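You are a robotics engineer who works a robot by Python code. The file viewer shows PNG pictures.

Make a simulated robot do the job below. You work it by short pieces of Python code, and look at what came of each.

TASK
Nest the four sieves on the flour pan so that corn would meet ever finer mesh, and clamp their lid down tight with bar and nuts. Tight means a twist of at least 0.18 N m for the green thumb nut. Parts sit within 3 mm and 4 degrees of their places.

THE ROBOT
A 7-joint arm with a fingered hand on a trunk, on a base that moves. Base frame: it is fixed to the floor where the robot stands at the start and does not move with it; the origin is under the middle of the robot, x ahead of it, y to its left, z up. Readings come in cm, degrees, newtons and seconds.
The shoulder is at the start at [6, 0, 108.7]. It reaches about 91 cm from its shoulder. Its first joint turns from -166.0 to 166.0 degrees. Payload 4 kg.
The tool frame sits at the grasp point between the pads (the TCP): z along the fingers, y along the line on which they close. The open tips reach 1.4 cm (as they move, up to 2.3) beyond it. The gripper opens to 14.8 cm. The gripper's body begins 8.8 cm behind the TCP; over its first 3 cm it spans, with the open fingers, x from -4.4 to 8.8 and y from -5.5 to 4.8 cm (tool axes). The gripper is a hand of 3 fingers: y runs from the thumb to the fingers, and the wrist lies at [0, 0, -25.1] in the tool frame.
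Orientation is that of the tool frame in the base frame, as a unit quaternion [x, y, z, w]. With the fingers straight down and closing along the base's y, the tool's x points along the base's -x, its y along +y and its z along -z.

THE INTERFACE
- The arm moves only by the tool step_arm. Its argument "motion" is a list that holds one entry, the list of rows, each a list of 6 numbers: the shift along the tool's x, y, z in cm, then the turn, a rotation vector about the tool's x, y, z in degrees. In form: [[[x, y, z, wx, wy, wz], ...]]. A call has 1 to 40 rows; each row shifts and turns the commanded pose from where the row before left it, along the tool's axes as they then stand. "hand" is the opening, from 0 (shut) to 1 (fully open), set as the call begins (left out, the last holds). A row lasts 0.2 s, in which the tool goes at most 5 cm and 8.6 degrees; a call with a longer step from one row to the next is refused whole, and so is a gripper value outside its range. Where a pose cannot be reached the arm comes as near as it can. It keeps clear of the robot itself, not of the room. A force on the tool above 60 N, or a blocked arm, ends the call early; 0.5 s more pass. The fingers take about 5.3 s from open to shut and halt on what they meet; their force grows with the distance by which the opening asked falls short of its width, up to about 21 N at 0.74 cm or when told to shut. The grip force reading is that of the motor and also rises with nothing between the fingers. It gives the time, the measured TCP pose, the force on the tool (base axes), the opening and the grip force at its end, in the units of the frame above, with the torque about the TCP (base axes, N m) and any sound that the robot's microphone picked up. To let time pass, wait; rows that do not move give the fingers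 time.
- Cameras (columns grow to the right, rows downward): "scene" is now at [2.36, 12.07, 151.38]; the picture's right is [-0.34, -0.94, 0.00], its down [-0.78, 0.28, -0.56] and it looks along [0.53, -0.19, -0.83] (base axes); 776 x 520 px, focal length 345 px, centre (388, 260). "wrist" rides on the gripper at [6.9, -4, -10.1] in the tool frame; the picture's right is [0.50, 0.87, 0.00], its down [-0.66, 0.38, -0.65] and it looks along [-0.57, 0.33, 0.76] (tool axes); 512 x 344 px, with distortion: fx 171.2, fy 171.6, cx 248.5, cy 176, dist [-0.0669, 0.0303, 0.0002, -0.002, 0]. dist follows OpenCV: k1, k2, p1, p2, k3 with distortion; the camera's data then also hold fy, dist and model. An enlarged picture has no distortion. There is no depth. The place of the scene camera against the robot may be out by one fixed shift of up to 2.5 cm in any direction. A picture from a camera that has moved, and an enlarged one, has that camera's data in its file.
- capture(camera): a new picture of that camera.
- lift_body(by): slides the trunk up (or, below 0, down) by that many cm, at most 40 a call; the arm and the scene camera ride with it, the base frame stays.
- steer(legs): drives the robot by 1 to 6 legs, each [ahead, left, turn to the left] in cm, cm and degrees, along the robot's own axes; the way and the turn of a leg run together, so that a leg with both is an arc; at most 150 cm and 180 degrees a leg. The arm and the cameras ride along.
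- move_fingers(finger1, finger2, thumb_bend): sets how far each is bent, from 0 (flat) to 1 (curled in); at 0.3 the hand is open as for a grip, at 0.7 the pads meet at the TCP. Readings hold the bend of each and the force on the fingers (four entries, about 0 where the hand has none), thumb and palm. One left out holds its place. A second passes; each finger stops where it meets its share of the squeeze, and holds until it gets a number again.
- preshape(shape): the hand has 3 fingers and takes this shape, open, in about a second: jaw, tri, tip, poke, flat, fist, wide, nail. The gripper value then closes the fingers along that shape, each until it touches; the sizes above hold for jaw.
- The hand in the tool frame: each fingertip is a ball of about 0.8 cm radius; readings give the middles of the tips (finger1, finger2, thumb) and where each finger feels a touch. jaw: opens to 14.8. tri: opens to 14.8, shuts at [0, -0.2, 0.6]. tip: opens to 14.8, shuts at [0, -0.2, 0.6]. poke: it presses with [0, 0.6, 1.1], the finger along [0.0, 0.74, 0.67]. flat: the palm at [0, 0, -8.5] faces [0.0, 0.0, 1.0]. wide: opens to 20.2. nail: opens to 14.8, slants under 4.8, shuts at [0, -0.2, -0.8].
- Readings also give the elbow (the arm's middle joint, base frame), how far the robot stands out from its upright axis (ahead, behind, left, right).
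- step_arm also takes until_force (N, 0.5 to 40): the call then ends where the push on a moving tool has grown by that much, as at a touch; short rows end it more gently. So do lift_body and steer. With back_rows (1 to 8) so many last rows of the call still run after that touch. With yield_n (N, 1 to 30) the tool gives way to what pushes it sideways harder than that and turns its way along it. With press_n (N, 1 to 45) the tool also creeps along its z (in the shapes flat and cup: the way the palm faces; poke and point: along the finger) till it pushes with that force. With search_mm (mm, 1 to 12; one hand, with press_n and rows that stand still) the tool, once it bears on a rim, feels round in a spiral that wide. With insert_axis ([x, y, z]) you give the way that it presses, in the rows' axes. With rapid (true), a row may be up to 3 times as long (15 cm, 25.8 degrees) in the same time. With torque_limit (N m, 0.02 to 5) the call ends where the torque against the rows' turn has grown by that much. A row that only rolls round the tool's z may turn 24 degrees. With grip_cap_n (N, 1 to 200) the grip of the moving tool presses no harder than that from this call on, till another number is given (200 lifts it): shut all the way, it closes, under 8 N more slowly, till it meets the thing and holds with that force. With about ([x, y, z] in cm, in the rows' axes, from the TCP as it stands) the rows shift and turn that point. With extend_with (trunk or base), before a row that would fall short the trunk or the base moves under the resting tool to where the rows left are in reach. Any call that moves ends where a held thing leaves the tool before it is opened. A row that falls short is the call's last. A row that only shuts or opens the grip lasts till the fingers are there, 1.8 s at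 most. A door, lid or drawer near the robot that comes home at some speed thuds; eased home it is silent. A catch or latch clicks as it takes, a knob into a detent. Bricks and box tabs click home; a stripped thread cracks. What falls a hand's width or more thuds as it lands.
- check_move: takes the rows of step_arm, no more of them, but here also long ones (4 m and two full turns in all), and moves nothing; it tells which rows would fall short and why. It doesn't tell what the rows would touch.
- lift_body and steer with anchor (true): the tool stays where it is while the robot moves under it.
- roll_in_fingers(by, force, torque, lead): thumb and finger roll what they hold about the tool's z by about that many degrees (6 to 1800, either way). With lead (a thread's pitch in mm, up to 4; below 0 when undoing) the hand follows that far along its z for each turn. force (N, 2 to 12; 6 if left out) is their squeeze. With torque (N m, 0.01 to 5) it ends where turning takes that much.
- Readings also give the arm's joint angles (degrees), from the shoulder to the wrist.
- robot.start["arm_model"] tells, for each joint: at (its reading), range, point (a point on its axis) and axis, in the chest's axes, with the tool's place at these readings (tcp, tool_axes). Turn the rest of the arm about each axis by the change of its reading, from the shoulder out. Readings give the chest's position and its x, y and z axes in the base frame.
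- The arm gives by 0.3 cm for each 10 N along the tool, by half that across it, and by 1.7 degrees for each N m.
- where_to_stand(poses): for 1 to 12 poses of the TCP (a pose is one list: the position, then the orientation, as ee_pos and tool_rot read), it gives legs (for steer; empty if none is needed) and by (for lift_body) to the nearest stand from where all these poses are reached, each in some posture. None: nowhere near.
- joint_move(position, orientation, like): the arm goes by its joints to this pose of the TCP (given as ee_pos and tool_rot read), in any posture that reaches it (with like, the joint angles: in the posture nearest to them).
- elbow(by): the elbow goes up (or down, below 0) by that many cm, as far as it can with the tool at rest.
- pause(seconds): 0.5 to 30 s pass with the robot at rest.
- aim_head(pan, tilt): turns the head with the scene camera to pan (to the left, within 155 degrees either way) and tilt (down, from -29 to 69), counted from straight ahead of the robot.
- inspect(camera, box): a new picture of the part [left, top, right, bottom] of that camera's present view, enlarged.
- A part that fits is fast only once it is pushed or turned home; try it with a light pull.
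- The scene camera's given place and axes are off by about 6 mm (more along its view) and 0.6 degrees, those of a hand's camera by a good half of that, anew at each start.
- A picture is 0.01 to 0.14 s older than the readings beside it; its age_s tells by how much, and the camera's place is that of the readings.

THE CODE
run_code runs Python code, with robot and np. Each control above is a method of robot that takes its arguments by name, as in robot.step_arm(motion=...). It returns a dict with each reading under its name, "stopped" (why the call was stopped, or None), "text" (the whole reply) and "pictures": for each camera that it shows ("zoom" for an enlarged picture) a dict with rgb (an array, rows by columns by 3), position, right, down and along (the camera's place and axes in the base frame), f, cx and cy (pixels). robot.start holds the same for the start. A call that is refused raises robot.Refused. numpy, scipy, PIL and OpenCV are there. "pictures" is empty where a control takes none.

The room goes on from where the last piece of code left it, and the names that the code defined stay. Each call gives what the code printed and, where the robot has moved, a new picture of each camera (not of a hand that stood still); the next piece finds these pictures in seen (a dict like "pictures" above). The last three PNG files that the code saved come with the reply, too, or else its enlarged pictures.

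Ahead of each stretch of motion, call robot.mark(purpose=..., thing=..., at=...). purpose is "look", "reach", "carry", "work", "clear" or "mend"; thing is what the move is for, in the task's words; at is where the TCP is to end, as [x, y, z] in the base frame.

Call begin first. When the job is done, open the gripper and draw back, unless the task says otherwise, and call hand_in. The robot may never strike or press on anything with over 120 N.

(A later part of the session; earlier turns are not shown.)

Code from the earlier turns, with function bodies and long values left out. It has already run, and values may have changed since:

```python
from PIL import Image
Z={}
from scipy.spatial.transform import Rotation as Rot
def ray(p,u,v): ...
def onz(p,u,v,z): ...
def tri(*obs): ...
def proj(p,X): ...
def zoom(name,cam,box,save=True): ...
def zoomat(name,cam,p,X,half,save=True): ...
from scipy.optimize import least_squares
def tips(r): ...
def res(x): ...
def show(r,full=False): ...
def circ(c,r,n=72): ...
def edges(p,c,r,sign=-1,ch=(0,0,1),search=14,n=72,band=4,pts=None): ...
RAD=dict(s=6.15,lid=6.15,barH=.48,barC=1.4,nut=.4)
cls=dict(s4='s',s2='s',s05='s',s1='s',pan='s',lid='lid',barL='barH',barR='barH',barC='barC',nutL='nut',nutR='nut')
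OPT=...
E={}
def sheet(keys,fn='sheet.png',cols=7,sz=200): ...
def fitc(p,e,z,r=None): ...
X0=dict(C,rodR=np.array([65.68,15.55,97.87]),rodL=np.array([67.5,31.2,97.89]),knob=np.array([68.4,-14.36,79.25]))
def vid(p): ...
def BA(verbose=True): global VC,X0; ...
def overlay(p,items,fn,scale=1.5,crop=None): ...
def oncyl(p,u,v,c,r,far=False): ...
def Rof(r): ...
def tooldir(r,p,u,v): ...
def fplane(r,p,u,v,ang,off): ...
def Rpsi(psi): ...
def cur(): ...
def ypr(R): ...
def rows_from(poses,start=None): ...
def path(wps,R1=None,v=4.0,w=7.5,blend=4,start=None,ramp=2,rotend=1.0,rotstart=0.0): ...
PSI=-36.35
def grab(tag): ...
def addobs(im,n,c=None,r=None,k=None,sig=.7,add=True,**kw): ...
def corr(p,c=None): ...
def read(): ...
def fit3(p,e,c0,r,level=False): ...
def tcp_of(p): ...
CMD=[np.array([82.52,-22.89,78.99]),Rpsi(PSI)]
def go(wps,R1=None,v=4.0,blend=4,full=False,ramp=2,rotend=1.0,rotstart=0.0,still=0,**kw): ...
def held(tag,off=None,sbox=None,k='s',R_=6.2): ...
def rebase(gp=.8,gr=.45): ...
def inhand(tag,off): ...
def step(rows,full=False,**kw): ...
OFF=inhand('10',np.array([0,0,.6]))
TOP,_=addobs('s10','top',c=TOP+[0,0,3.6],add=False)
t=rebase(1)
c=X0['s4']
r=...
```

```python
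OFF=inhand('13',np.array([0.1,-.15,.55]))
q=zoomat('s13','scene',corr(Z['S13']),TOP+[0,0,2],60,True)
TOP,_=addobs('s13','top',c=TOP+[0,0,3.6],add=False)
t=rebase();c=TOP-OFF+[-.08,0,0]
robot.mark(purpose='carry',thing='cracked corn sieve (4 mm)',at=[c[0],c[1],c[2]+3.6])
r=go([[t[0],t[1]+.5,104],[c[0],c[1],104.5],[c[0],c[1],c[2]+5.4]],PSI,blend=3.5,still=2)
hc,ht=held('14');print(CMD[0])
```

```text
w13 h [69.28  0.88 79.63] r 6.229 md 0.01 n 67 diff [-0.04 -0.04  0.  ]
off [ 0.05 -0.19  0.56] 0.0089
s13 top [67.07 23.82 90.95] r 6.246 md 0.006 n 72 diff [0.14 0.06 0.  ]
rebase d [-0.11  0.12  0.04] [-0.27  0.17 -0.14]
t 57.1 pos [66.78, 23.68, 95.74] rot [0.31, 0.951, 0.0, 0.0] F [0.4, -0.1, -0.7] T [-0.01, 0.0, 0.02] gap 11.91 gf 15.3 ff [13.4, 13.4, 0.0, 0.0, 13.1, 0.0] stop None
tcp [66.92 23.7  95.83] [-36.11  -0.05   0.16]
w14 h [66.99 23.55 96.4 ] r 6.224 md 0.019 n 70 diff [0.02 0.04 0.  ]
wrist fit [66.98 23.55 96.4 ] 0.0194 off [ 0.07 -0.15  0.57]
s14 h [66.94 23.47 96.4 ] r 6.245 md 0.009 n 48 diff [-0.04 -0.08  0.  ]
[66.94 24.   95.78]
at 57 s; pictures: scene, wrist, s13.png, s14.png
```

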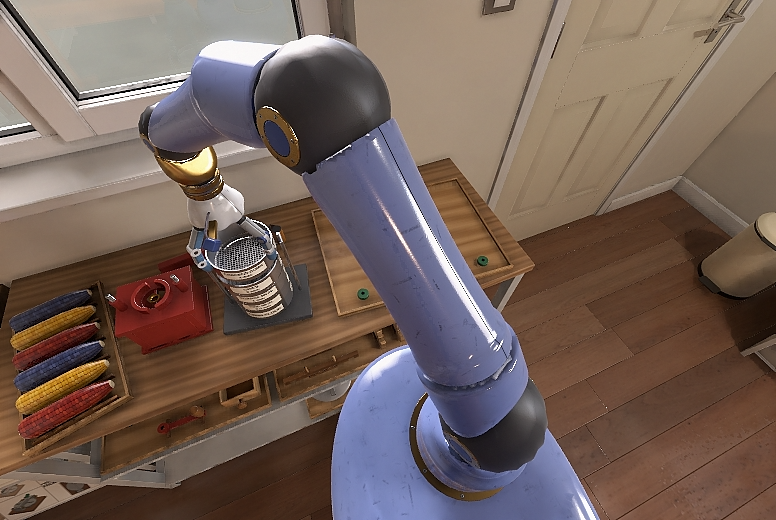

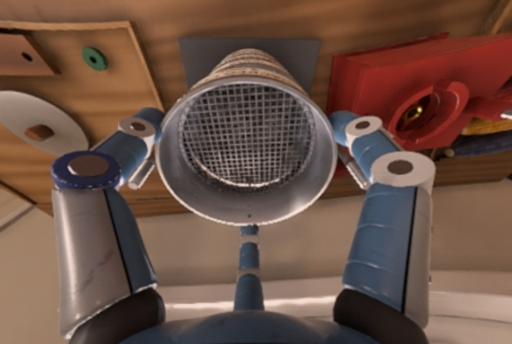

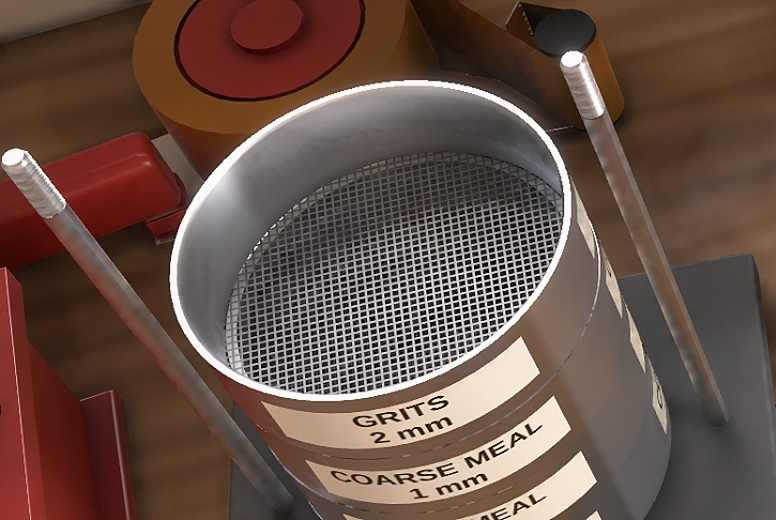

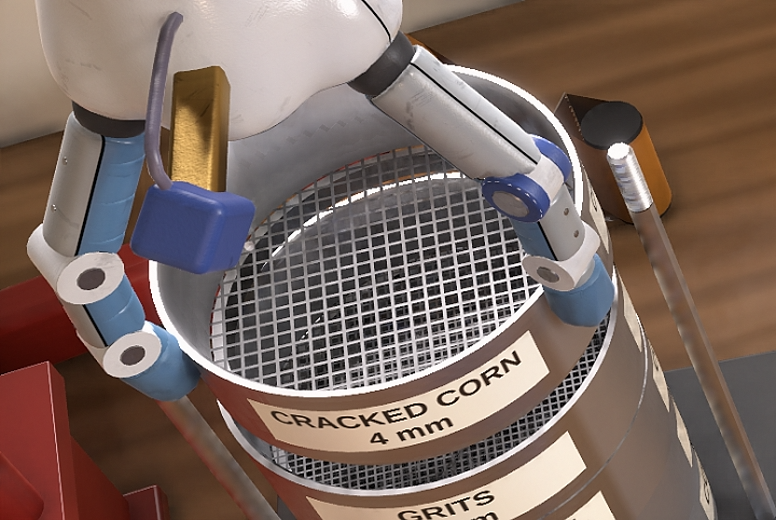

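```python
def lower(dxy,first,total,v=.4,**kw):
    p,R=CMD;R1=kw.pop('R1',R);a=p+[dxy[0],dxy[1],-first];n=int(np.ceil((total-first)/v))
    poses=[(p+(a-p)*[.7,.7,.5],R1),(a,R1)]+[(a+[0,0,-(total-first)*(i+1)/n],R1) for i in range(n)]
    return step(rows_from(poses,(p,R)),**kw)
rebase()
r=lower([.02,.32],.5,2.1,until_force=4)
hc,ht=held('15');print(CMD[0])
```

```text
rebase d [-0.09 -0.31  0.  ] [ 0.24 -0.02  0.08]
t 59.1 pos [66.92, 24.17, 94.04] rot [0.31, 0.951, 0.0, 0.0] F [0.1, -0.7, -0.8] T [-0.02, 0.06, 0.0] gap 11.9 gf 15.7 ff [13.5, 14.7, 0.0, 0.0, 13.5, 0.1] stop stopped in row 6: the force on the tool changed by as much as was asked; the commanded pose now lies on the row's line, as far along as the tool got
tcp [66.82 24.19 93.98] [-36.16   0.08   0.02]
w15 h [66.92 24.04 94.54] r 6.22 md 0.012 n 69 diff [0.04 0.04 0.  ]
wrist fit [66.92 24.04 94.54] 0.0106 off [ 0.09 -0.15  0.56]
s15 h [67.   23.99 94.54] r 6.249 md 0.007 n 51 diff [ 0.08 -0.05  0.  ]
[66.92 24.17 94.04]
at 59 s; pictures: scene, wrist, s15.png
```

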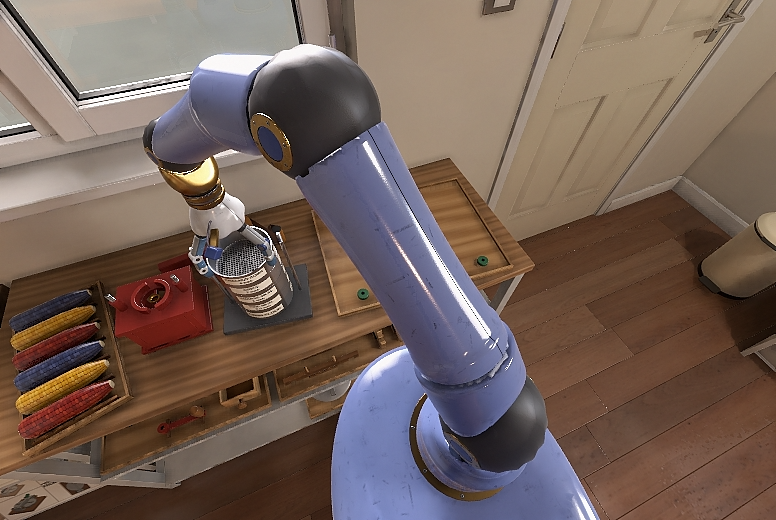

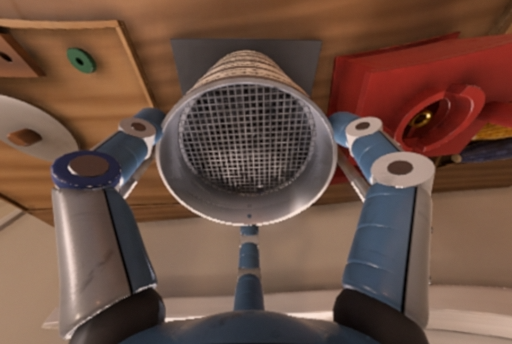

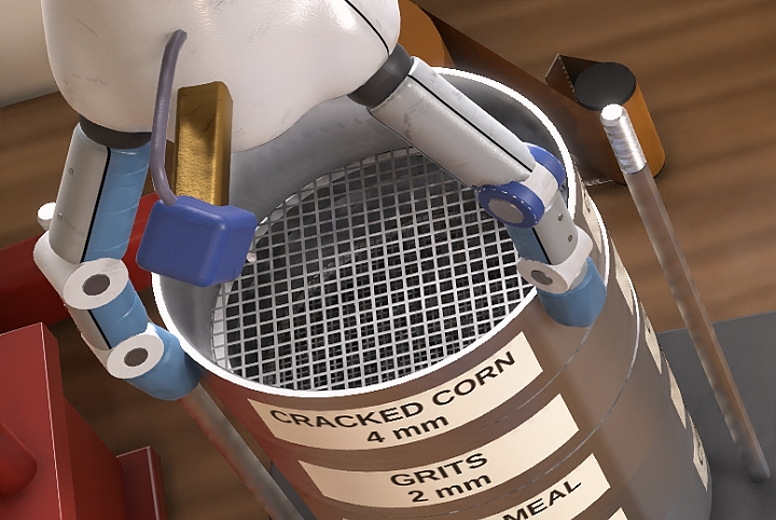

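```python
t=rebase(1)
robot.mark(purpose='clear',thing='cracked corn sieve (4 mm)',at=[t[0],t[1],102])
step([[0.]*6],hand=1.0)
c=X0['knob'];print(c,X0['lid'])
st=tuple(CMD);rows=rows_from(path([[t[0],t[1],103],[68,5,102.5],[c[0],c[1],89],[c[0],c[1],81.5]],PSI,blend=3,start=st),st)
step(rows[:4])
robot.mark(purpose='reach',thing='lid',at=[c[0],c[1],78.8])
r=step(rows[4:]+[[0.]*6],hand=.3);print(r['fingertips'],CMD[0])
```

```text
rebase d [-0.05  0.01 -0.03] [ 0.11  0.05 -0.03]
t 60.5 pos [66.93, 24.19, 94.01] rot [0.31, 0.951, 0.0, 0.0] F [1.0, -0.5, 0.1] T [-0.02, 0.02, -0.02] gap 14.78 gf 0.1 ff [0.0, 0.0, 0.1, 0.1, 0.0, 0.0] stop None
[ 68.76 -14.31  78.82] [ 68.76 -14.32  76.24]
t 61.7 pos [67.24, 20.56, 102.91] rot [0.31, 0.951, 0.003, 0.0] F [0.3, 0.3, 0.0] T [-0.02, -0.02, -0.01] gap 14.78 gf 0.0 ff [0.0, 0.1, 0.0, 0.0, 0.1, 0.1] stop None
t 64.6 pos [68.99, -14.33, 81.54] rot [0.311, 0.95, 0.0, -0.001] F [-0.2, -0.3, -0.3] T [-0.01, 0.01, -0.01] gap 4.49 gf 0.1 ff [0.0, 0.1, 0.0, 0.0, 0.0, 0.0] stop None
[[2.61, 1.51, 0.6], [-2.57, 1.46, 0.56], [0.04, -3.03, 0.58]] [ 68.76 -14.31  81.5 ]
at 65 s; pictures: scene, wrist
```

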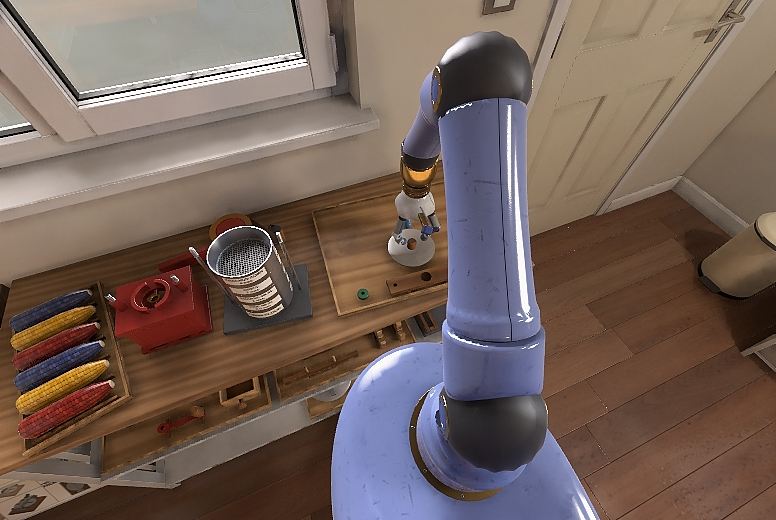

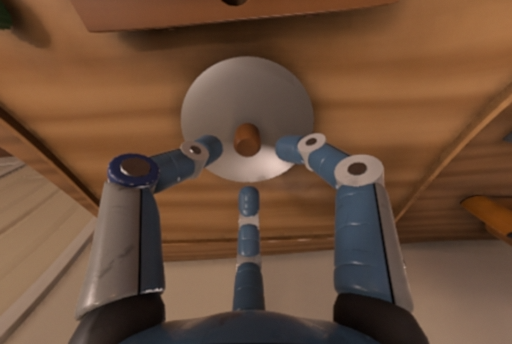

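```python
grab('16')
zoom('w16','wrist',[150,45,346,195],True);lc,lr=addobs('w16','lid')
q=zoomat('s16','scene',corr(Z['S16']),TOP+[0,0,3],60,True)
TOP,_=addobs('s16','top',c=TOP+[0,0,3.6],add=False)
zoom('s16b','scene',[365,190,465,275])
t=rebase();c=(X0['lid']+lc)/2
r=go([[c[0],c[1],78.2]],PSI,v=2)
r=step([[0.]*6],hand=0.0,grip_cap_n=15);print(r['fingertips'],r.get('touch'))
```

```text
w16 lid [ 68.84 -14.36  76.24] r 6.218 md 0.01 n 62 diff [ 0.08 -0.05  0.  ]
s16 top [66.98 23.94 94.55] r 6.247 md 0.005 n 72 diff [-0.09  0.13  0.  ]
rebase d [ 0.29  0.   -0.04] [0.14 0.1  0.1 ]
t 65.7 pos [68.55, -14.23, 78.05] rot [0.311, 0.95, 0.0, 0.0] F [-0.1, 0.3, 0.6] T [0.01, -0.02, 0.04] gap 4.49 gf 0.0 ff [0.1, 0.0, 0.1, 0.0, 0.0, 0.1] stop None
t 67.4 pos [68.54, -14.23, 78.05] rot [0.311, 0.95, 0.0, 0.0] F [0.1, 0.6, 0.7] T [-0.03, 0.01, -0.02] gap 2.14 gf 10.5 ff [8.3, 8.8, 0.0, 0.0, 8.2, 0.0] stop None
[[1.3, 0.75, 0.45], [-1.76, 1.03, 0.51], [0.01, -1.53, 0.51]] [[0.83, 0.52, 0.45], [-1.28, 0.68, 0.51], [-0.06, -1.13, 0.55]]
at 67 s; pictures: scene, wrist, w16.png, s16.png, s16b.png
```

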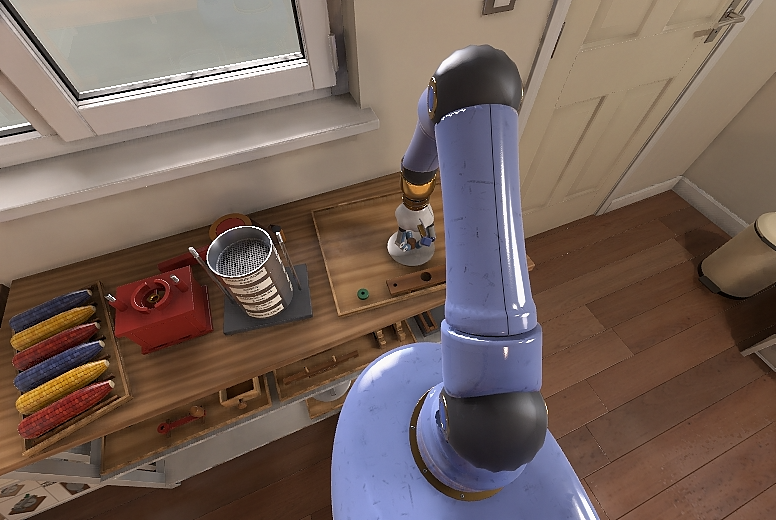

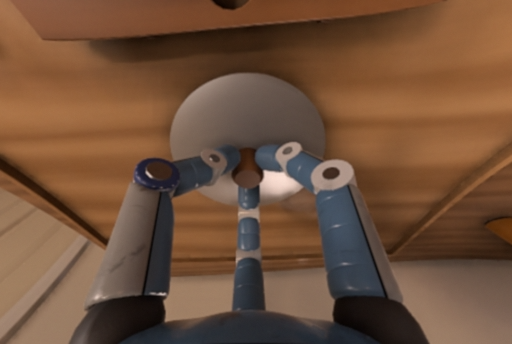

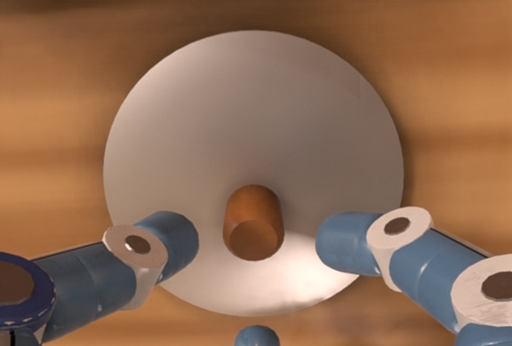

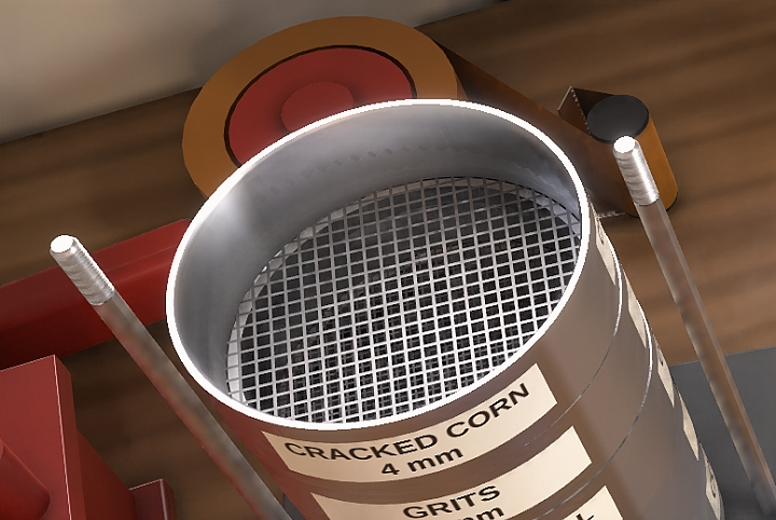

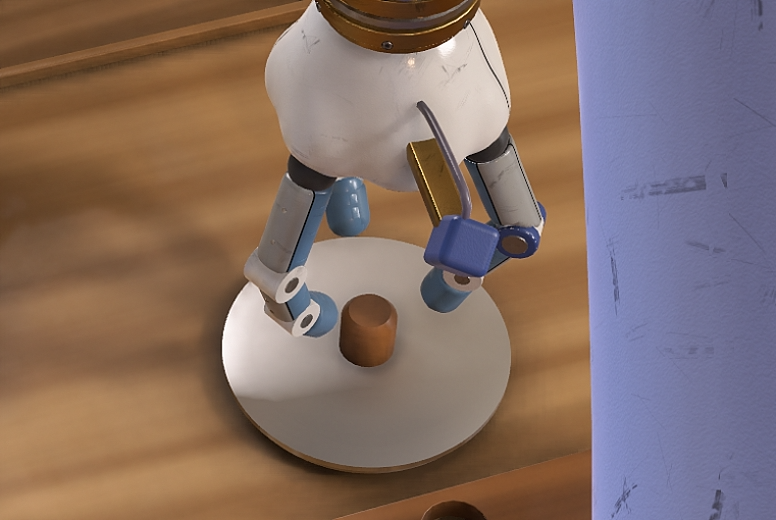

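```python
OFF=inhand('17',np.array([0.28,-.08,-1.8]))
t=rebase(.5);c=TOP-OFF+[0,-.05,0]
robot.mark(purpose='carry',thing='lid',at=[c[0],c[1],c[2]+.3])
r=go([[t[0],t[1],88],[68,4,103],[c[0],c[1],103.5],[c[0],c[1],c[2]+2.0]],PSI,v=3.5,blend=3.5,still=2)
hc,ht=held('18');print(CMD[0]);Image.fromarray(Z['w18']['rgb']).resize((1024,692),Image.BICUBIC).save('a.png')
```

```text
w17 h [ 68.79 -14.35  76.48] r 6.192 md 0.01 n 58 diff [-0.06 -0.01  0.  ]
off [ 0.25 -0.09 -1.85] 0.0092
rebase d [-0.24  0.1  -0.04] [0.14 0.01 0.02]
t 71.7 pos [66.59, 23.82, 98.25] rot [0.311, 0.95, 0.0, 0.0] F [1.5, -0.3, -2.0] T [0.0, -0.01, 0.01] gap 2.14 gf 14.7 ff [12.0, 13.6, 0.0, 0.0, 11.1, 0.0] stop None
tcp [66.67 23.68 98.28] [-36.14   0.1    0.02]
w18 h [66.96 23.64 96.42] r 6.246 md 0.022 n 60 diff [0.04 0.05 0.  ]
wrist fit [66.93 23.64 96.46] 0.0194 off [ 0.26 -0.05 -1.81]
s18 h [67.04 23.7  96.46] r 6.261 md 0.028 n 57 diff [0.1  0.07 0.  ]
[66.73 23.99 98.4 ]
at 72 s; pictures: scene, wrist, s18.png, a.png
```

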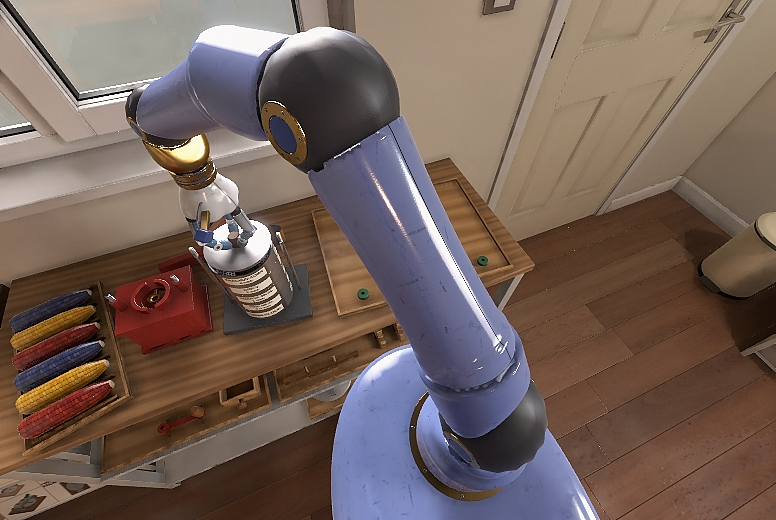

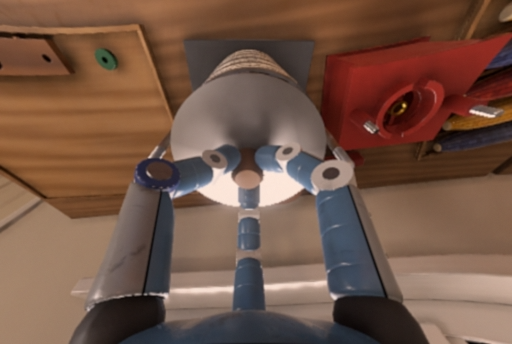

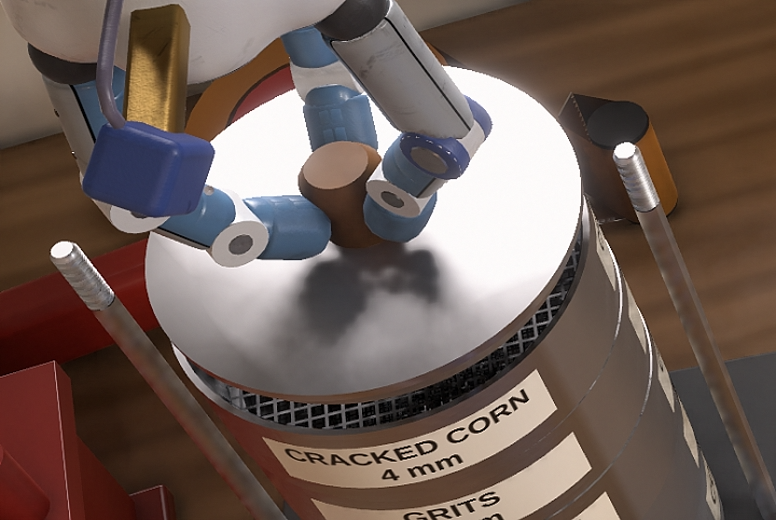

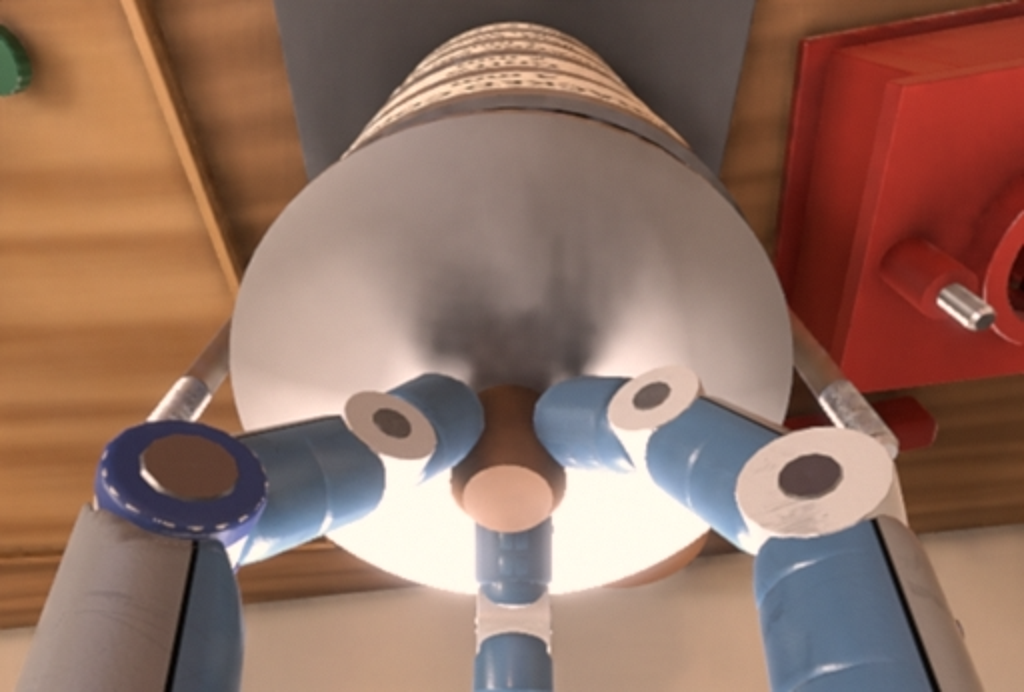

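```python
r=lower([-.05,.13],.4,1.85,until_force=4)
hc,ht=held('19');print(CMD[0])
```

```text
t 73.3 pos [66.74, 24.07, 96.54] rot [0.311, 0.95, 0.0, 0.0] F [-1.4, 0.7, 2.1] T [0.0, -0.05, -0.02] gap 2.12 gf 15.1 ff [11.1, 14.2, 0.0, 0.0, 12.2, 0.1] stop None
tcp [66.7  24.12 96.62] [-36.17  -0.    -0.  ]
w19 h [67.05 24.01 94.77] r 6.27 md 0.009 n 61 diff [ 0.1  -0.02  0.  ]
wrist fit [66.98 24.02 94.86] 0.008 off [ 0.29 -0.1  -1.76]
s19 h [66.99 23.89 94.86] r 6.246 md 0.006 n 60 diff [ 0.   -0.13  0.  ]
[66.68 24.12 96.55]
at 73 s; pictures: scene, wrist, s19.png
```

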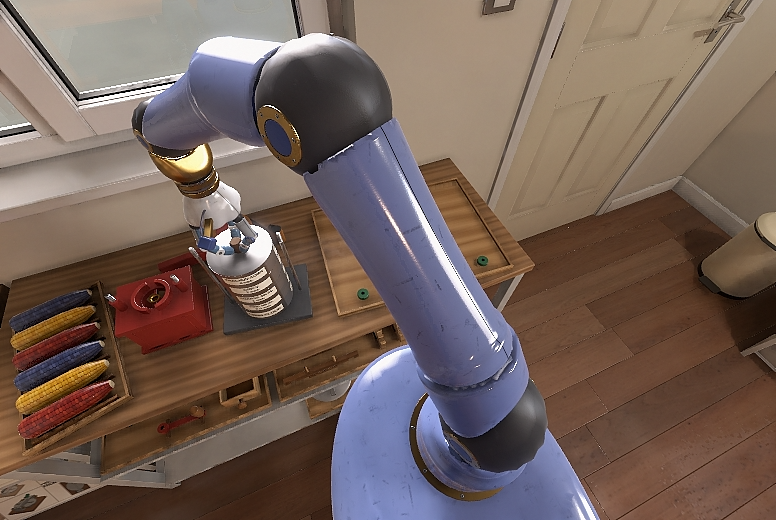

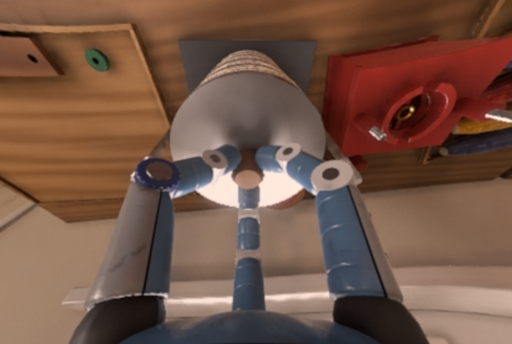

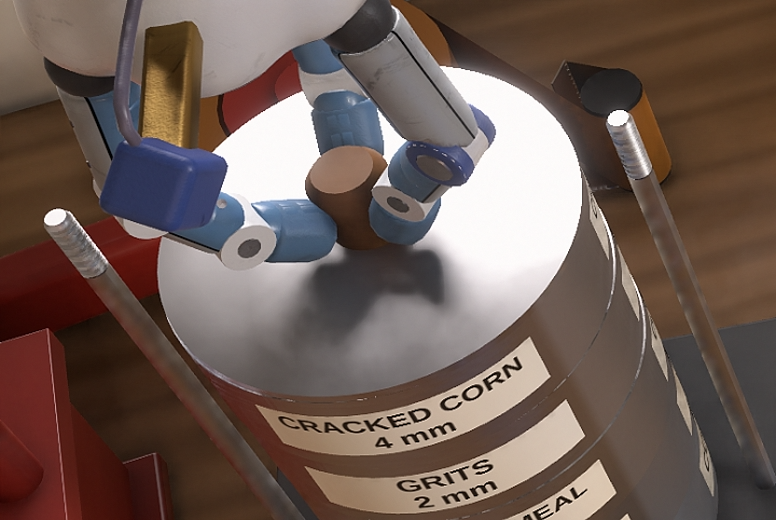

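```python
LID=np.array([66.99,23.92,94.86])
t=rebase(.3)
robot.mark(purpose='clear',thing='lid',at=[t[0],t[1],102])
step([[0.]*6],hand=.27)
d=X0['barL']-X0['barR'];PB=np.degrees(np.arctan2(d[1],d[0]))-180;print(PB)
c=X0['barC']+.93*Rpsi(PB)[:,1]
robot.mark(purpose='reach',thing='bar',at=[c[0],c[1],77.05])
r=go([[t[0],t[1],103],[63,5,102],[c[0],c[1],88],[c[0],c[1],80]],PB,blend=3,still=1,hand=.64,rotstart=.12,rotend=.9);print(r['fingertips'],CMD[0])
```

```text
rebase d [ 0.04 -0.02  0.03] [ 0.14 -0.   -0.  ]
t 74.6 pos [66.67, 24.05, 96.51] rot [0.311, 0.95, 0.0, 0.0] F [0.3, -0.3, 0.5] T [-0.01, -0.01, -0.02] gap 4.15 gf 0.0 ff [0.0, 0.0, 0.1, 0.0, 0.0, 0.0] stop None
-92.10986732235851
t 78.4 pos [59.08, -14.01, 79.86] rot [0.721, 0.693, -0.002, 0.001] F [-0.7, -0.8, 0.7] T [-0.01, 0.0, -0.03] gap 9.36 gf 0.0 ff [0.1, 0.0, 0.0, 0.0, 0.0, 0.0] stop None
[[4.73, 2.77, 0.56], [-4.62, 2.77, 0.59], [0.04, -5.61, 0.51]] [ 59.4  -14.01  80.  ]
at 78 s; pictures: scene, wrist
```

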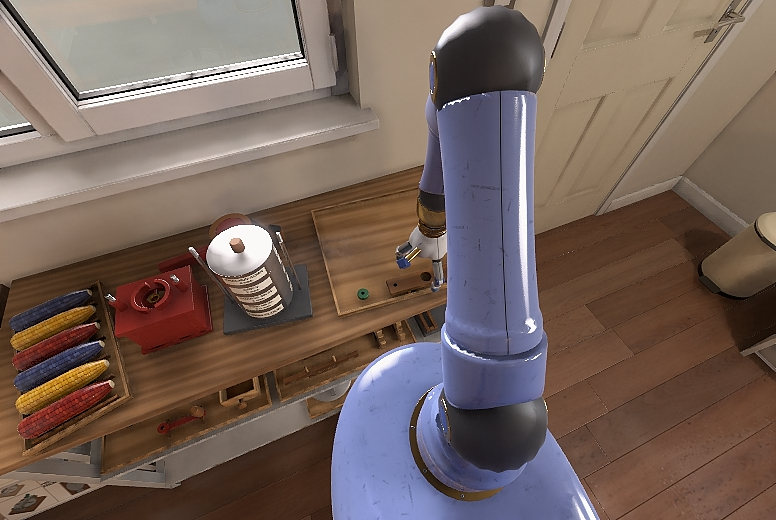

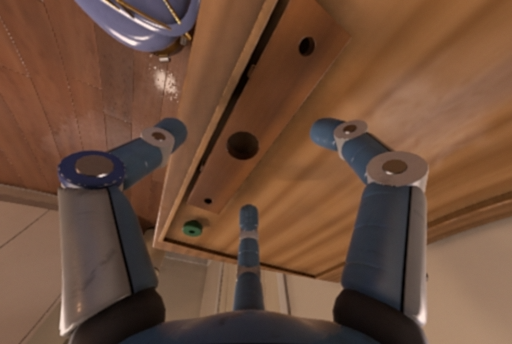

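```python
grab('20')
zoom('w20a','wrist',[200,15,380,175],False);zoom('w20b','wrist',[160,190,240,244],True)
for im,n in [('w20a','barL'),('w20a','barC'),('w20b','barR'),('w20b','nutR')]: addobs(im,n)
q=zoomat('s20','scene',corr(Z['S20']),LID,60,True)
addobs('s20','top',c=LID,add=False)
sheet([('w20a','barL'),('w20a','barC'),('w20b','barR'),('w20b','nutR')],cols=4)
BA()
```

```text
w20a barL [58.78 -6.07 77.03] r 0.484 md 0.006 n 24 diff [ 0.01 -0.08  0.  ]
w20a barC [ 58.49 -14.07  77.03] r 1.387 md 0.006 n 36 diff [ 0.02 -0.1   0.  ]
w20b barR [ 58.21 -22.03  77.03] r 0.486 md 0.005 n 24 diff [ 0.02 -0.08  0.  ]
w20b nutR [ 58.43 -30.    76.56] r 0.428 md 0.003 n 24 diff [ 0.05 -0.06  0.  ]
s20 top [66.99 23.9  94.86] r 6.246 md 0.005 n 70 diff [ 0.   -0.02  0.  ]
cost 15.145430998672065 89 
scene [-0.09  0.11  0.23  0.48 -0.07 -0.35 -0.    1.09 -1.93] 
wrist [-0.05 -0.09  0.29  0.42  0.11 -0.13] [0.05 0.09 0.12 0.1  0.09 0.1 ]
barC [ 58.47 -14.02  77.02] [0.04 0.04 0.14]
barL [58.75 -6.03 77.02] [0.05 0.05 0.14]
barR [ 58.19 -22.01  77.01] [0.04 0.04 0.14]
knob [ 68.77 -14.36  78.8 ] [0.07 0.05 0.17]
lid [ 68.76 -14.36  76.23] [0.06 0.05 0.17]
nutL [59.52  1.95 76.54] [0.06 0.06 0.15]
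nutR [ 58.42 -30.    76.53] [0.05 0.05 0.15]
pan [66.89 23.83 80.1 ] [0.11 0.1  0.19]
rodL [67.81 31.76 97.5 ] [0.14 0.1  0.17]
rodR [66.06 15.88 97.5 ] [0.12 0.08 0.17]
s05 [ 82.32 -22.95  79.53] [0.07 0.05 0.17]
s1 [ 68.23 -29.94  79.53] [0.07 0.05 0.17]
s2 [82.78 -7.05 79.53] [0.08 0.06 0.17]
s4 [69.29  0.92 79.53] [0.07 0.06 0.17]
scene [  2.36  12.07 151.38] [ 0.   -0.    0.    0.02  0.01  0.  ]
scene [ 19.05   9.11 151.38] [-0.    0.   -0.   -0.01 -0.01 -0.01]
wrist [ 27.81 -23.15 112.54] [ 0.01 -0.    0.02  0.05  0.07 -0.02]
wrist [ 44.41 -26.05 112.43] [-0.02  0.02 -0.02 -0.06 -0.06  0.01]
wrist [55.42 -7.03 89.86] [ 0.    0.    0.   -0.   -0.01  0.01]
wrist [ 60.5  -29.02  92.46] [ 0.01 -0.03 -0.    0.03  0.01  0.  ]
wrist [ 61.22 -13.48  91.45] [ 0.   -0.01 -0.    0.01  0.    0.  ]
wrist [ 74.13 -21.91  93.54] [-0.01  0.01  0.   -0.02 -0.01 -0.  ]
at 78 s; pictures: w20b.png, s20.png, sheet.png
```

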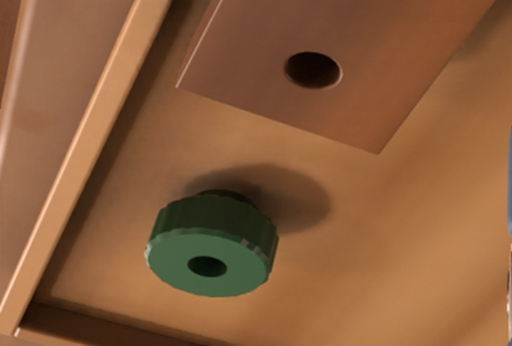

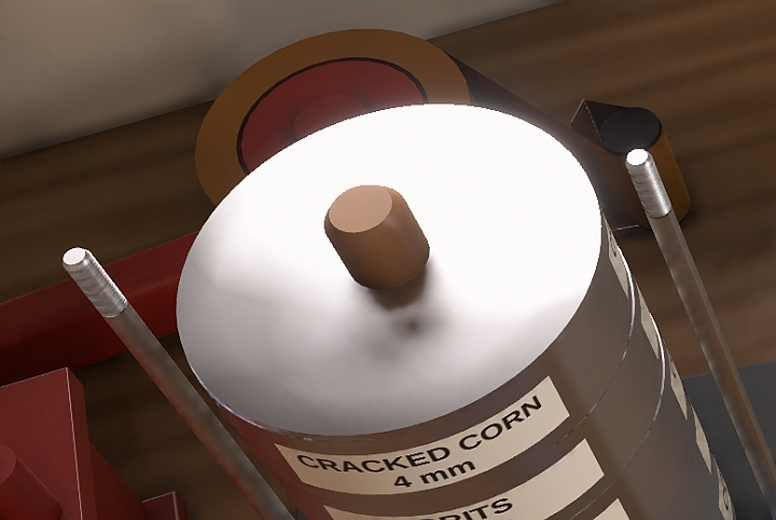

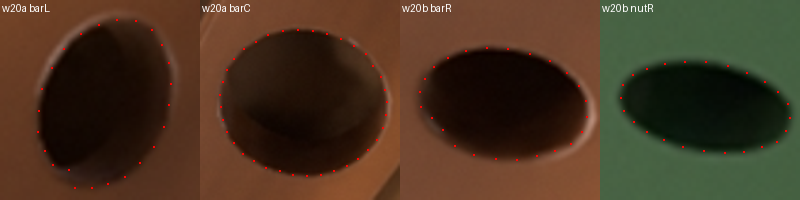

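```python
t=rebase(.5,.3)
d=X0['barL']-X0['barR'];PB=np.degrees(np.arctan2(d[1],d[0]))-180
c=X0['barC']+.93*Rpsi(PB)[:,1]
r=go([[c[0],c[1],77.08]],PB,v=1.5)
r=step([[0.]*6]*2,hand=0.0,grip_cap_n=10);print(r['fingertips'],r.get('touch'),CMD[0])
```

```text
rebase d [-0.32 -0.04 -0.17] [-0.13  0.18 -0.16]
t 79.6 pos [59.47, -14.1, 77.12] rot [0.721, 0.693, -0.002, 0.001] F [0.6, -0.3, 0.3] T [-0.04, 0.0, 0.01] gap 9.36 gf 0.1 ff [0.1, 0.1, 0.0, 0.1, 0.0, 0.0] stop None
t 82.5 pos [59.49, -14.08, 77.15] rot [0.721, 0.693, -0.002, 0.001] F [0.1, 1.0, -0.2] T [0.01, 0.04, -0.01] gap 4.9 gf 10.4 ff [6.1, 6.3, 0.0, 0.1, 12.0, 0.0] stop None
[[2.04, 1.46, 0.42], [-1.92, 1.38, 0.36], [-0.06, -3.72, 0.62]] [[1.98, 0.89, 0.36], [-1.92, 0.91, 0.35], [-0.04, -3.12, 0.65]] [ 59.39 -14.06  77.08]
at 82 s; pictures: scene, wrist
```

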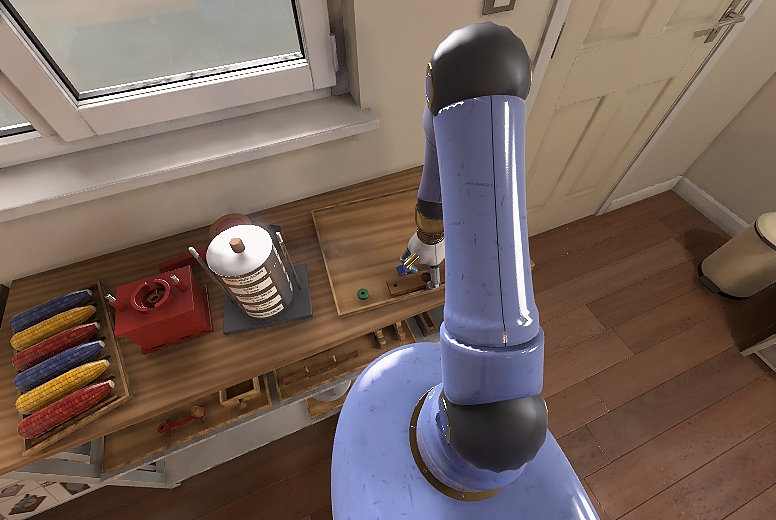

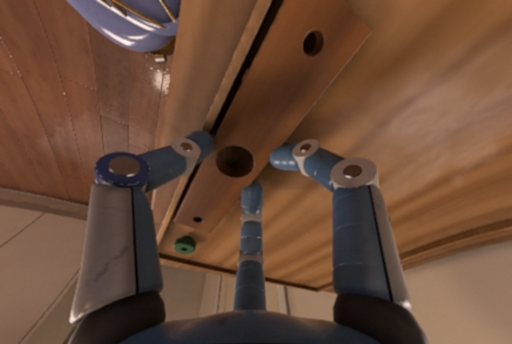

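```python
cls.update(hL='barH',hR='barH',hC='barC')
def barfit(tag,Pt,save=True):
    grab(tag)
    a=zoom('w'+tag+'a','wrist',[255,0,390,95],False);b=zoom('w'+tag+'b','wrist',[155,125,320,245],False);t,R=tcp_of(a)
    ks=[('w'+tag+'a','hL'),('w'+tag+'b','hC'),('w'+tag+'b','hR')];D=[]
    for (im,n),pt in zip(ks,Pt):
        E[im,n]=edges(Z[im],t+R@pt,RAD[cls[n]],sign=1,ch=(1,0,0),n=48);q=corr(Z[im])
        D.append((R.T@(q['position']-t),np.array([R.T@ray(q,*e)[1] for e in E[im,n]])))
    def f(x):
        M=Rot.from_rotvec(x[3:6],degrees=True).as_matrix();n=M[:,2];out=[]
        for (o,d),s,rr in zip(D,(8,0,-8),(.485,1.388,.485)):
            c=x[:3]+M[:,0]*s;X=o+d*(((c-o)@n)/(d@n))[:,None];out.append(np.linalg.norm(X-c,axis=1)-rr)
        return np.concatenate(out)
    s=least_squares(f,np.r_[Pt[1],0,0,0],loss='soft_l1',f_scale=.01);s=least_squares(f,s.x,loss='cauchy',f_scale=.01)
    print('bar in tool',s.x,np.median(abs(s.fun)),'tcp',t,ypr(R))
    M=Rot.from_rotvec(s.x[3:6],degrees=True).as_matrix()
    if save:
        ol=np.array([t+R@(s.x[:3]+M@[x,y,0]) for x in np.linspace(-9.7,9.7,60) for y in (-2,2)])
        overlay(a,[(ol,'lime')],'a.png',2);overlay(b,[(ol,'lime')],'b.png',2);sheet(ks,cols=3)
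    return s.x[:3],M
t,R=cur()
bc,bM=barfit('21',[R.T@(X0[n]-t) for n in ('barL','barC','barR')])
```

```text
bar in tool [ 0.02 -1.17  0.13 -1.55  0.   -0.  ] 0.0072886149059648575 tcp [ 59.42 -13.99  77.13] [-92.18   0.16  -0.03]
at 82 s; pictures: a.png, b.png, sheet.png
```

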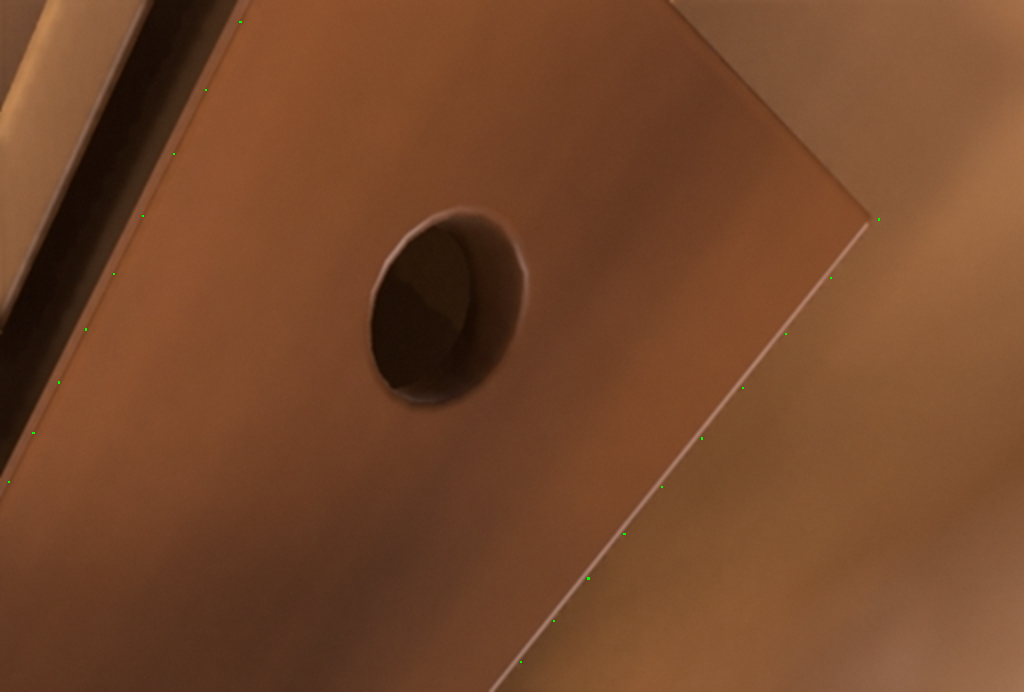

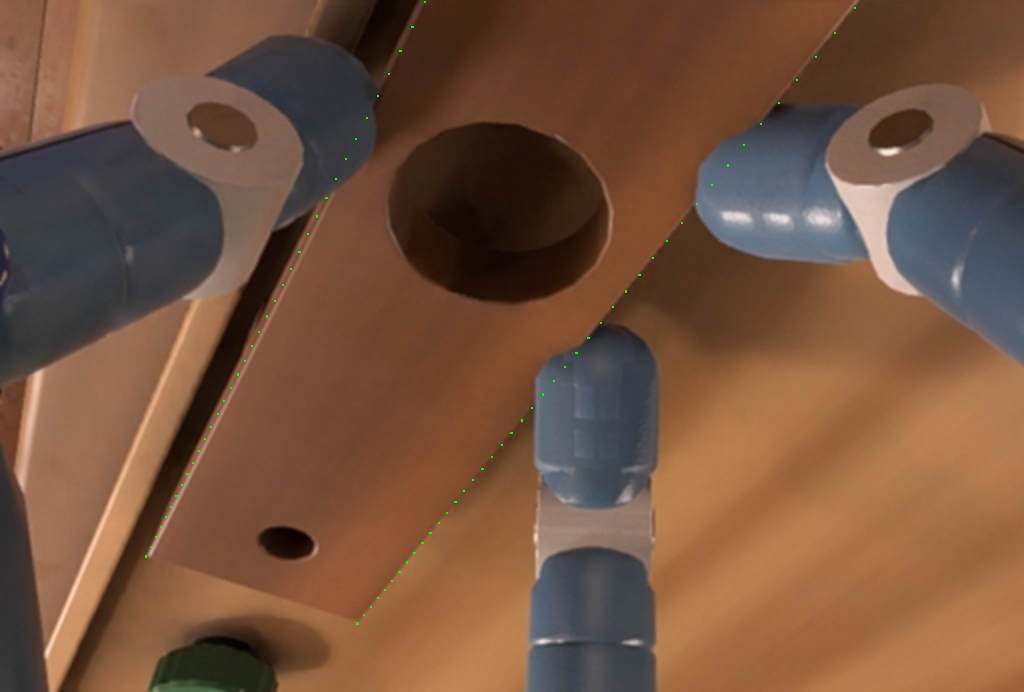

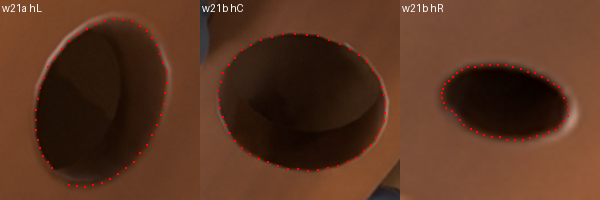

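```python
t=rebase(.5,.3)
d=X0['rodL']-X0['rodR'];PR=np.degrees(np.arctan2(d[1],d[0]))-180;mid=(X0['rodL']+X0['rodR'])/2
c=mid+[0,0,2.0]-Rpsi(PR)@bc;print(PR,mid,c)
robot.mark(purpose='carry',thing='bar',at=[c[0],c[1],96.2])
st=tuple(CMD);rows=rows_from(path([[t[0],t[1],86],[63,1,102],[c[0],c[1],103],c],PR,v=3.2,blend=3.5,start=st,rotstart=.15,rotend=.8),st)
r=step(rows[:2]);print(r['fingertips'],r.get('touch'))
if not r['stopped'] and min(np.array(r['finger forces'])[[0,1,4]])>4 and abs(r['finger_gap']-4.9)<.2:
    r=step(rows[2:]+[[0.]*6]*2);print(r['fingertips'],r.get('touch'))
    bc,bM=barfit('22',[bc+[8,0,0],bc,bc-[8,0,0]],False)
    q=zoomat('s22','scene',corr(Z['S22']),mid+[0,0,1],62,True)
    Image.fromarray(Z['w22a']['rgb']).save('a.png');Image.fromarray(Z['w22b']['rgb']).save('b.png')
```

```text
rebase d [0.06 0.02 0.06] [-0.21  0.12 -0.13]
-96.28332774281031 [66.94 23.82 97.5 ] [68.1  23.67 99.63]
t 83.4 pos [59.37, -14.04, 80.0] rot [0.721, 0.693, -0.001, 0.001] F [-0.3, -0.8, -1.2] T [-0.01, -0.01, 0.0] gap 4.8 gf 9.8 ff [5.1, 5.1, 0.0, 0.1, 10.2, 0.0] stop None
[[1.58, 1.42, 0.34], [-1.51, 1.41, 0.32], [-0.06, -3.72, 0.62]] [[1.56, 0.92, 0.34], [-1.52, 0.83, 0.3], [-0.02, -3.08, 0.56]]
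t 87.5 pos [68.12, 23.68, 99.74] rot [0.745, 0.667, 0.001, -0.001] F [0.7, -0.1, -0.6] T [0.01, -0.03, -0.02] gap 4.8 gf 10.1 ff [5.3, 5.4, 0.0, 0.0, 10.6, 0.0] stop None
[[1.58, 1.42, 0.34], [-1.51, 1.41, 0.32], [-0.06, -3.72, 0.62]] [[1.59, 0.83, 0.33], [-1.52, 0.95, 0.3], [0.04, -3.11, 0.58]]
bar in tool [ 0.02 -1.16  0.11 -2.61  0.3  -0.22] 0.009824860482240377 tcp [68.17 23.69 99.82] [-96.39  -0.03   0.14]
at 88 s; pictures: scene, wrist, s22.png, a.png, b.png
```

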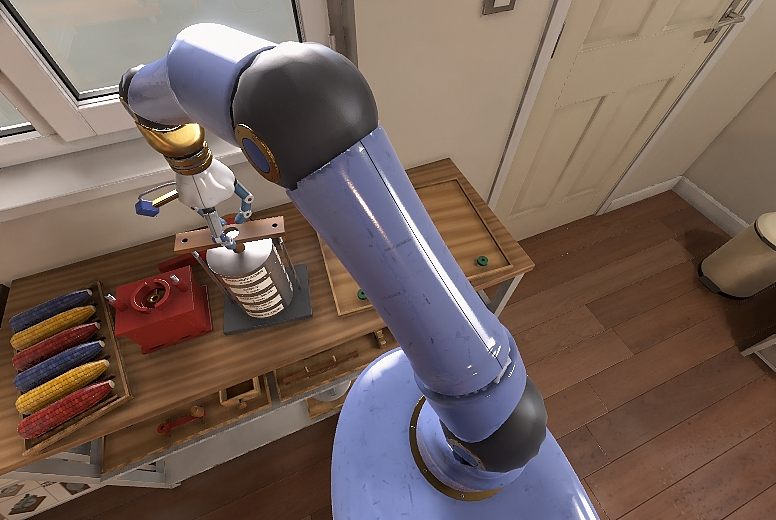

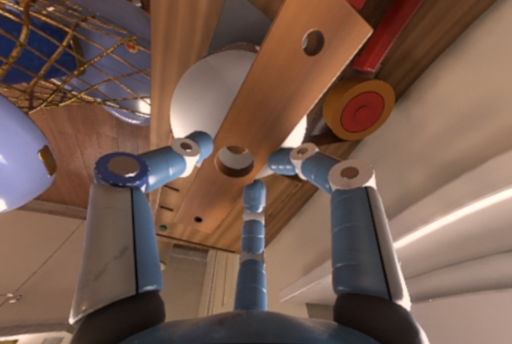

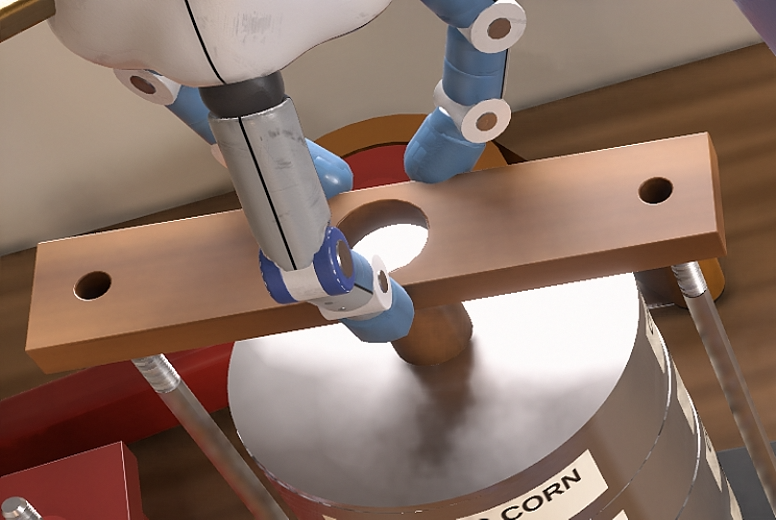

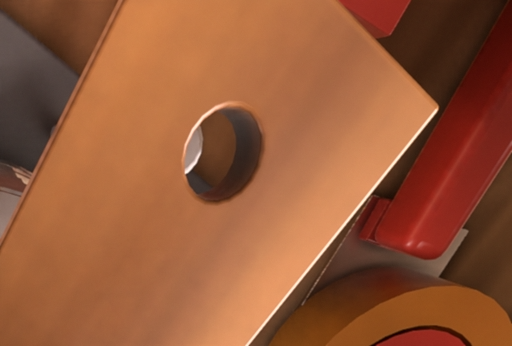

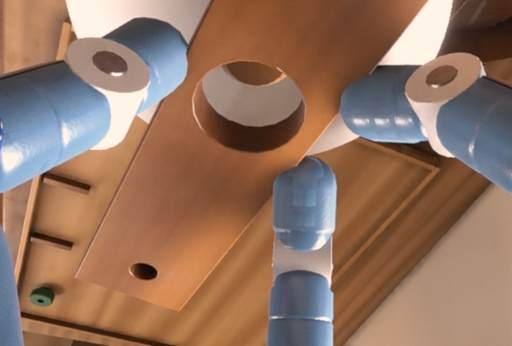

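```python
t,R=tcp_of(Z['w22a'])
hl,hr=t+R@(bc+8*bM[:,0]),t+R@(bc-8*bM[:,0]);print('wrist holes',hl,hr,'rods',X0['rodL'],X0['rodR'])
addobs('s22','hL',c=hl,add=False);addobs('s22','hR',c=hr,add=False)
cls.update(rodL='rod',rodR='rod');RAD['rod']=.3;OPT['rod']=dict(sign=-1,ch=(0,0,1),n=24)
for im in ('s20','s16','s13'):
    for n in('rodL','rodR'):addobs(im,n,add=False,search=4)
LID,_=addobs('s20','top',c=[67,23.9,94.81],add=False)
print(Z['s22']['position'],Z['s20']['position'],Z['s22']['along'].tolist(),Z['s20']['along'].tolist())
p=zoom('w22c','wrist',[275,15,355,69],False);p2=zoom('w22d','wrist',[160,35,320,190],False)
overlay(p,[(circ(X0['rodL'],.3,36),'red'),(circ(X0['rodL']-[0,0,.1],.4,36),'lime'),(circ(hl,.485,36),'cyan'),(circ(hl+1.2*R@bM[:,2],.485,36),'cyan')],'a.png',4,(160,70,350,280))
overlay(p2,[(circ(LID,6.2),'red'),(circ(LID+[0,0,2.57],.93,36),'lime')],'b.png',2)
addobs('w22d','top',c=LID,add=False,search=3)
overlay(Z['s22'],[(np.array([X0[n]+[0,0,z] for z in np.arange(-8,2.3,.25)]),'red') for n in('rodL','rodR')],'c.png',2)
```

```text
wrist holes [67.88 31.8  99.78] [66.17 15.89 99.65] rods [67.81 31.76 97.5 ] [66.06 15.88 97.5 ]
s22 hL [67.89 31.74 99.78] r 0.505 md 0.012 n 24 diff [ 0.01 -0.06  0.  ]
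s22 hR [66.15 15.85 99.65] r 0.508 md 0.007 n 24 diff [-0.02 -0.04  0.  ]
s20 rodL [67.84 31.77 97.5 ] r 0.302 md 0.003 n 23 diff [0.03 0.01 0.  ]
s20 rodR [66.07 15.88 97.5 ] r 0.307 md 0.007 n 24 diff [0.01 0.   0.  ]
s16 rodL [67.84 31.76 97.5 ] r 0.304 md 0.004 n 23 diff [0.02 0.   0.  ]
s16 rodR [66.06 15.87 97.5 ] r 0.31 md 0.006 n 24 diff [ 0. -0.  0.]
s13 rodL [67.85 31.77 97.5 ] r 0.305 md 0.004 n 20 diff [0.04 0.01 0.  ]
s13 rodR [66.07 15.88 97.5 ] r 0.309 md 0.006 n 24 diff [0.01 0.   0.  ]
s20 top [66.93 23.86 94.81] r 6.24 md 0.005 n 70 diff [-0.07 -0.04  0.  ]
[ 19.09   9.16 151.34] [ 19.06   9.13 151.35] [0.5299, -0.1944, -0.8255] [0.5301, -0.1943, -0.8254]
w22d top [67.05 23.96 94.81] r 6.229 md 0.006 n 37 diff [0.11 0.1  0.  ]
at 88 s; pictures: a.png, b.png, c.png
```

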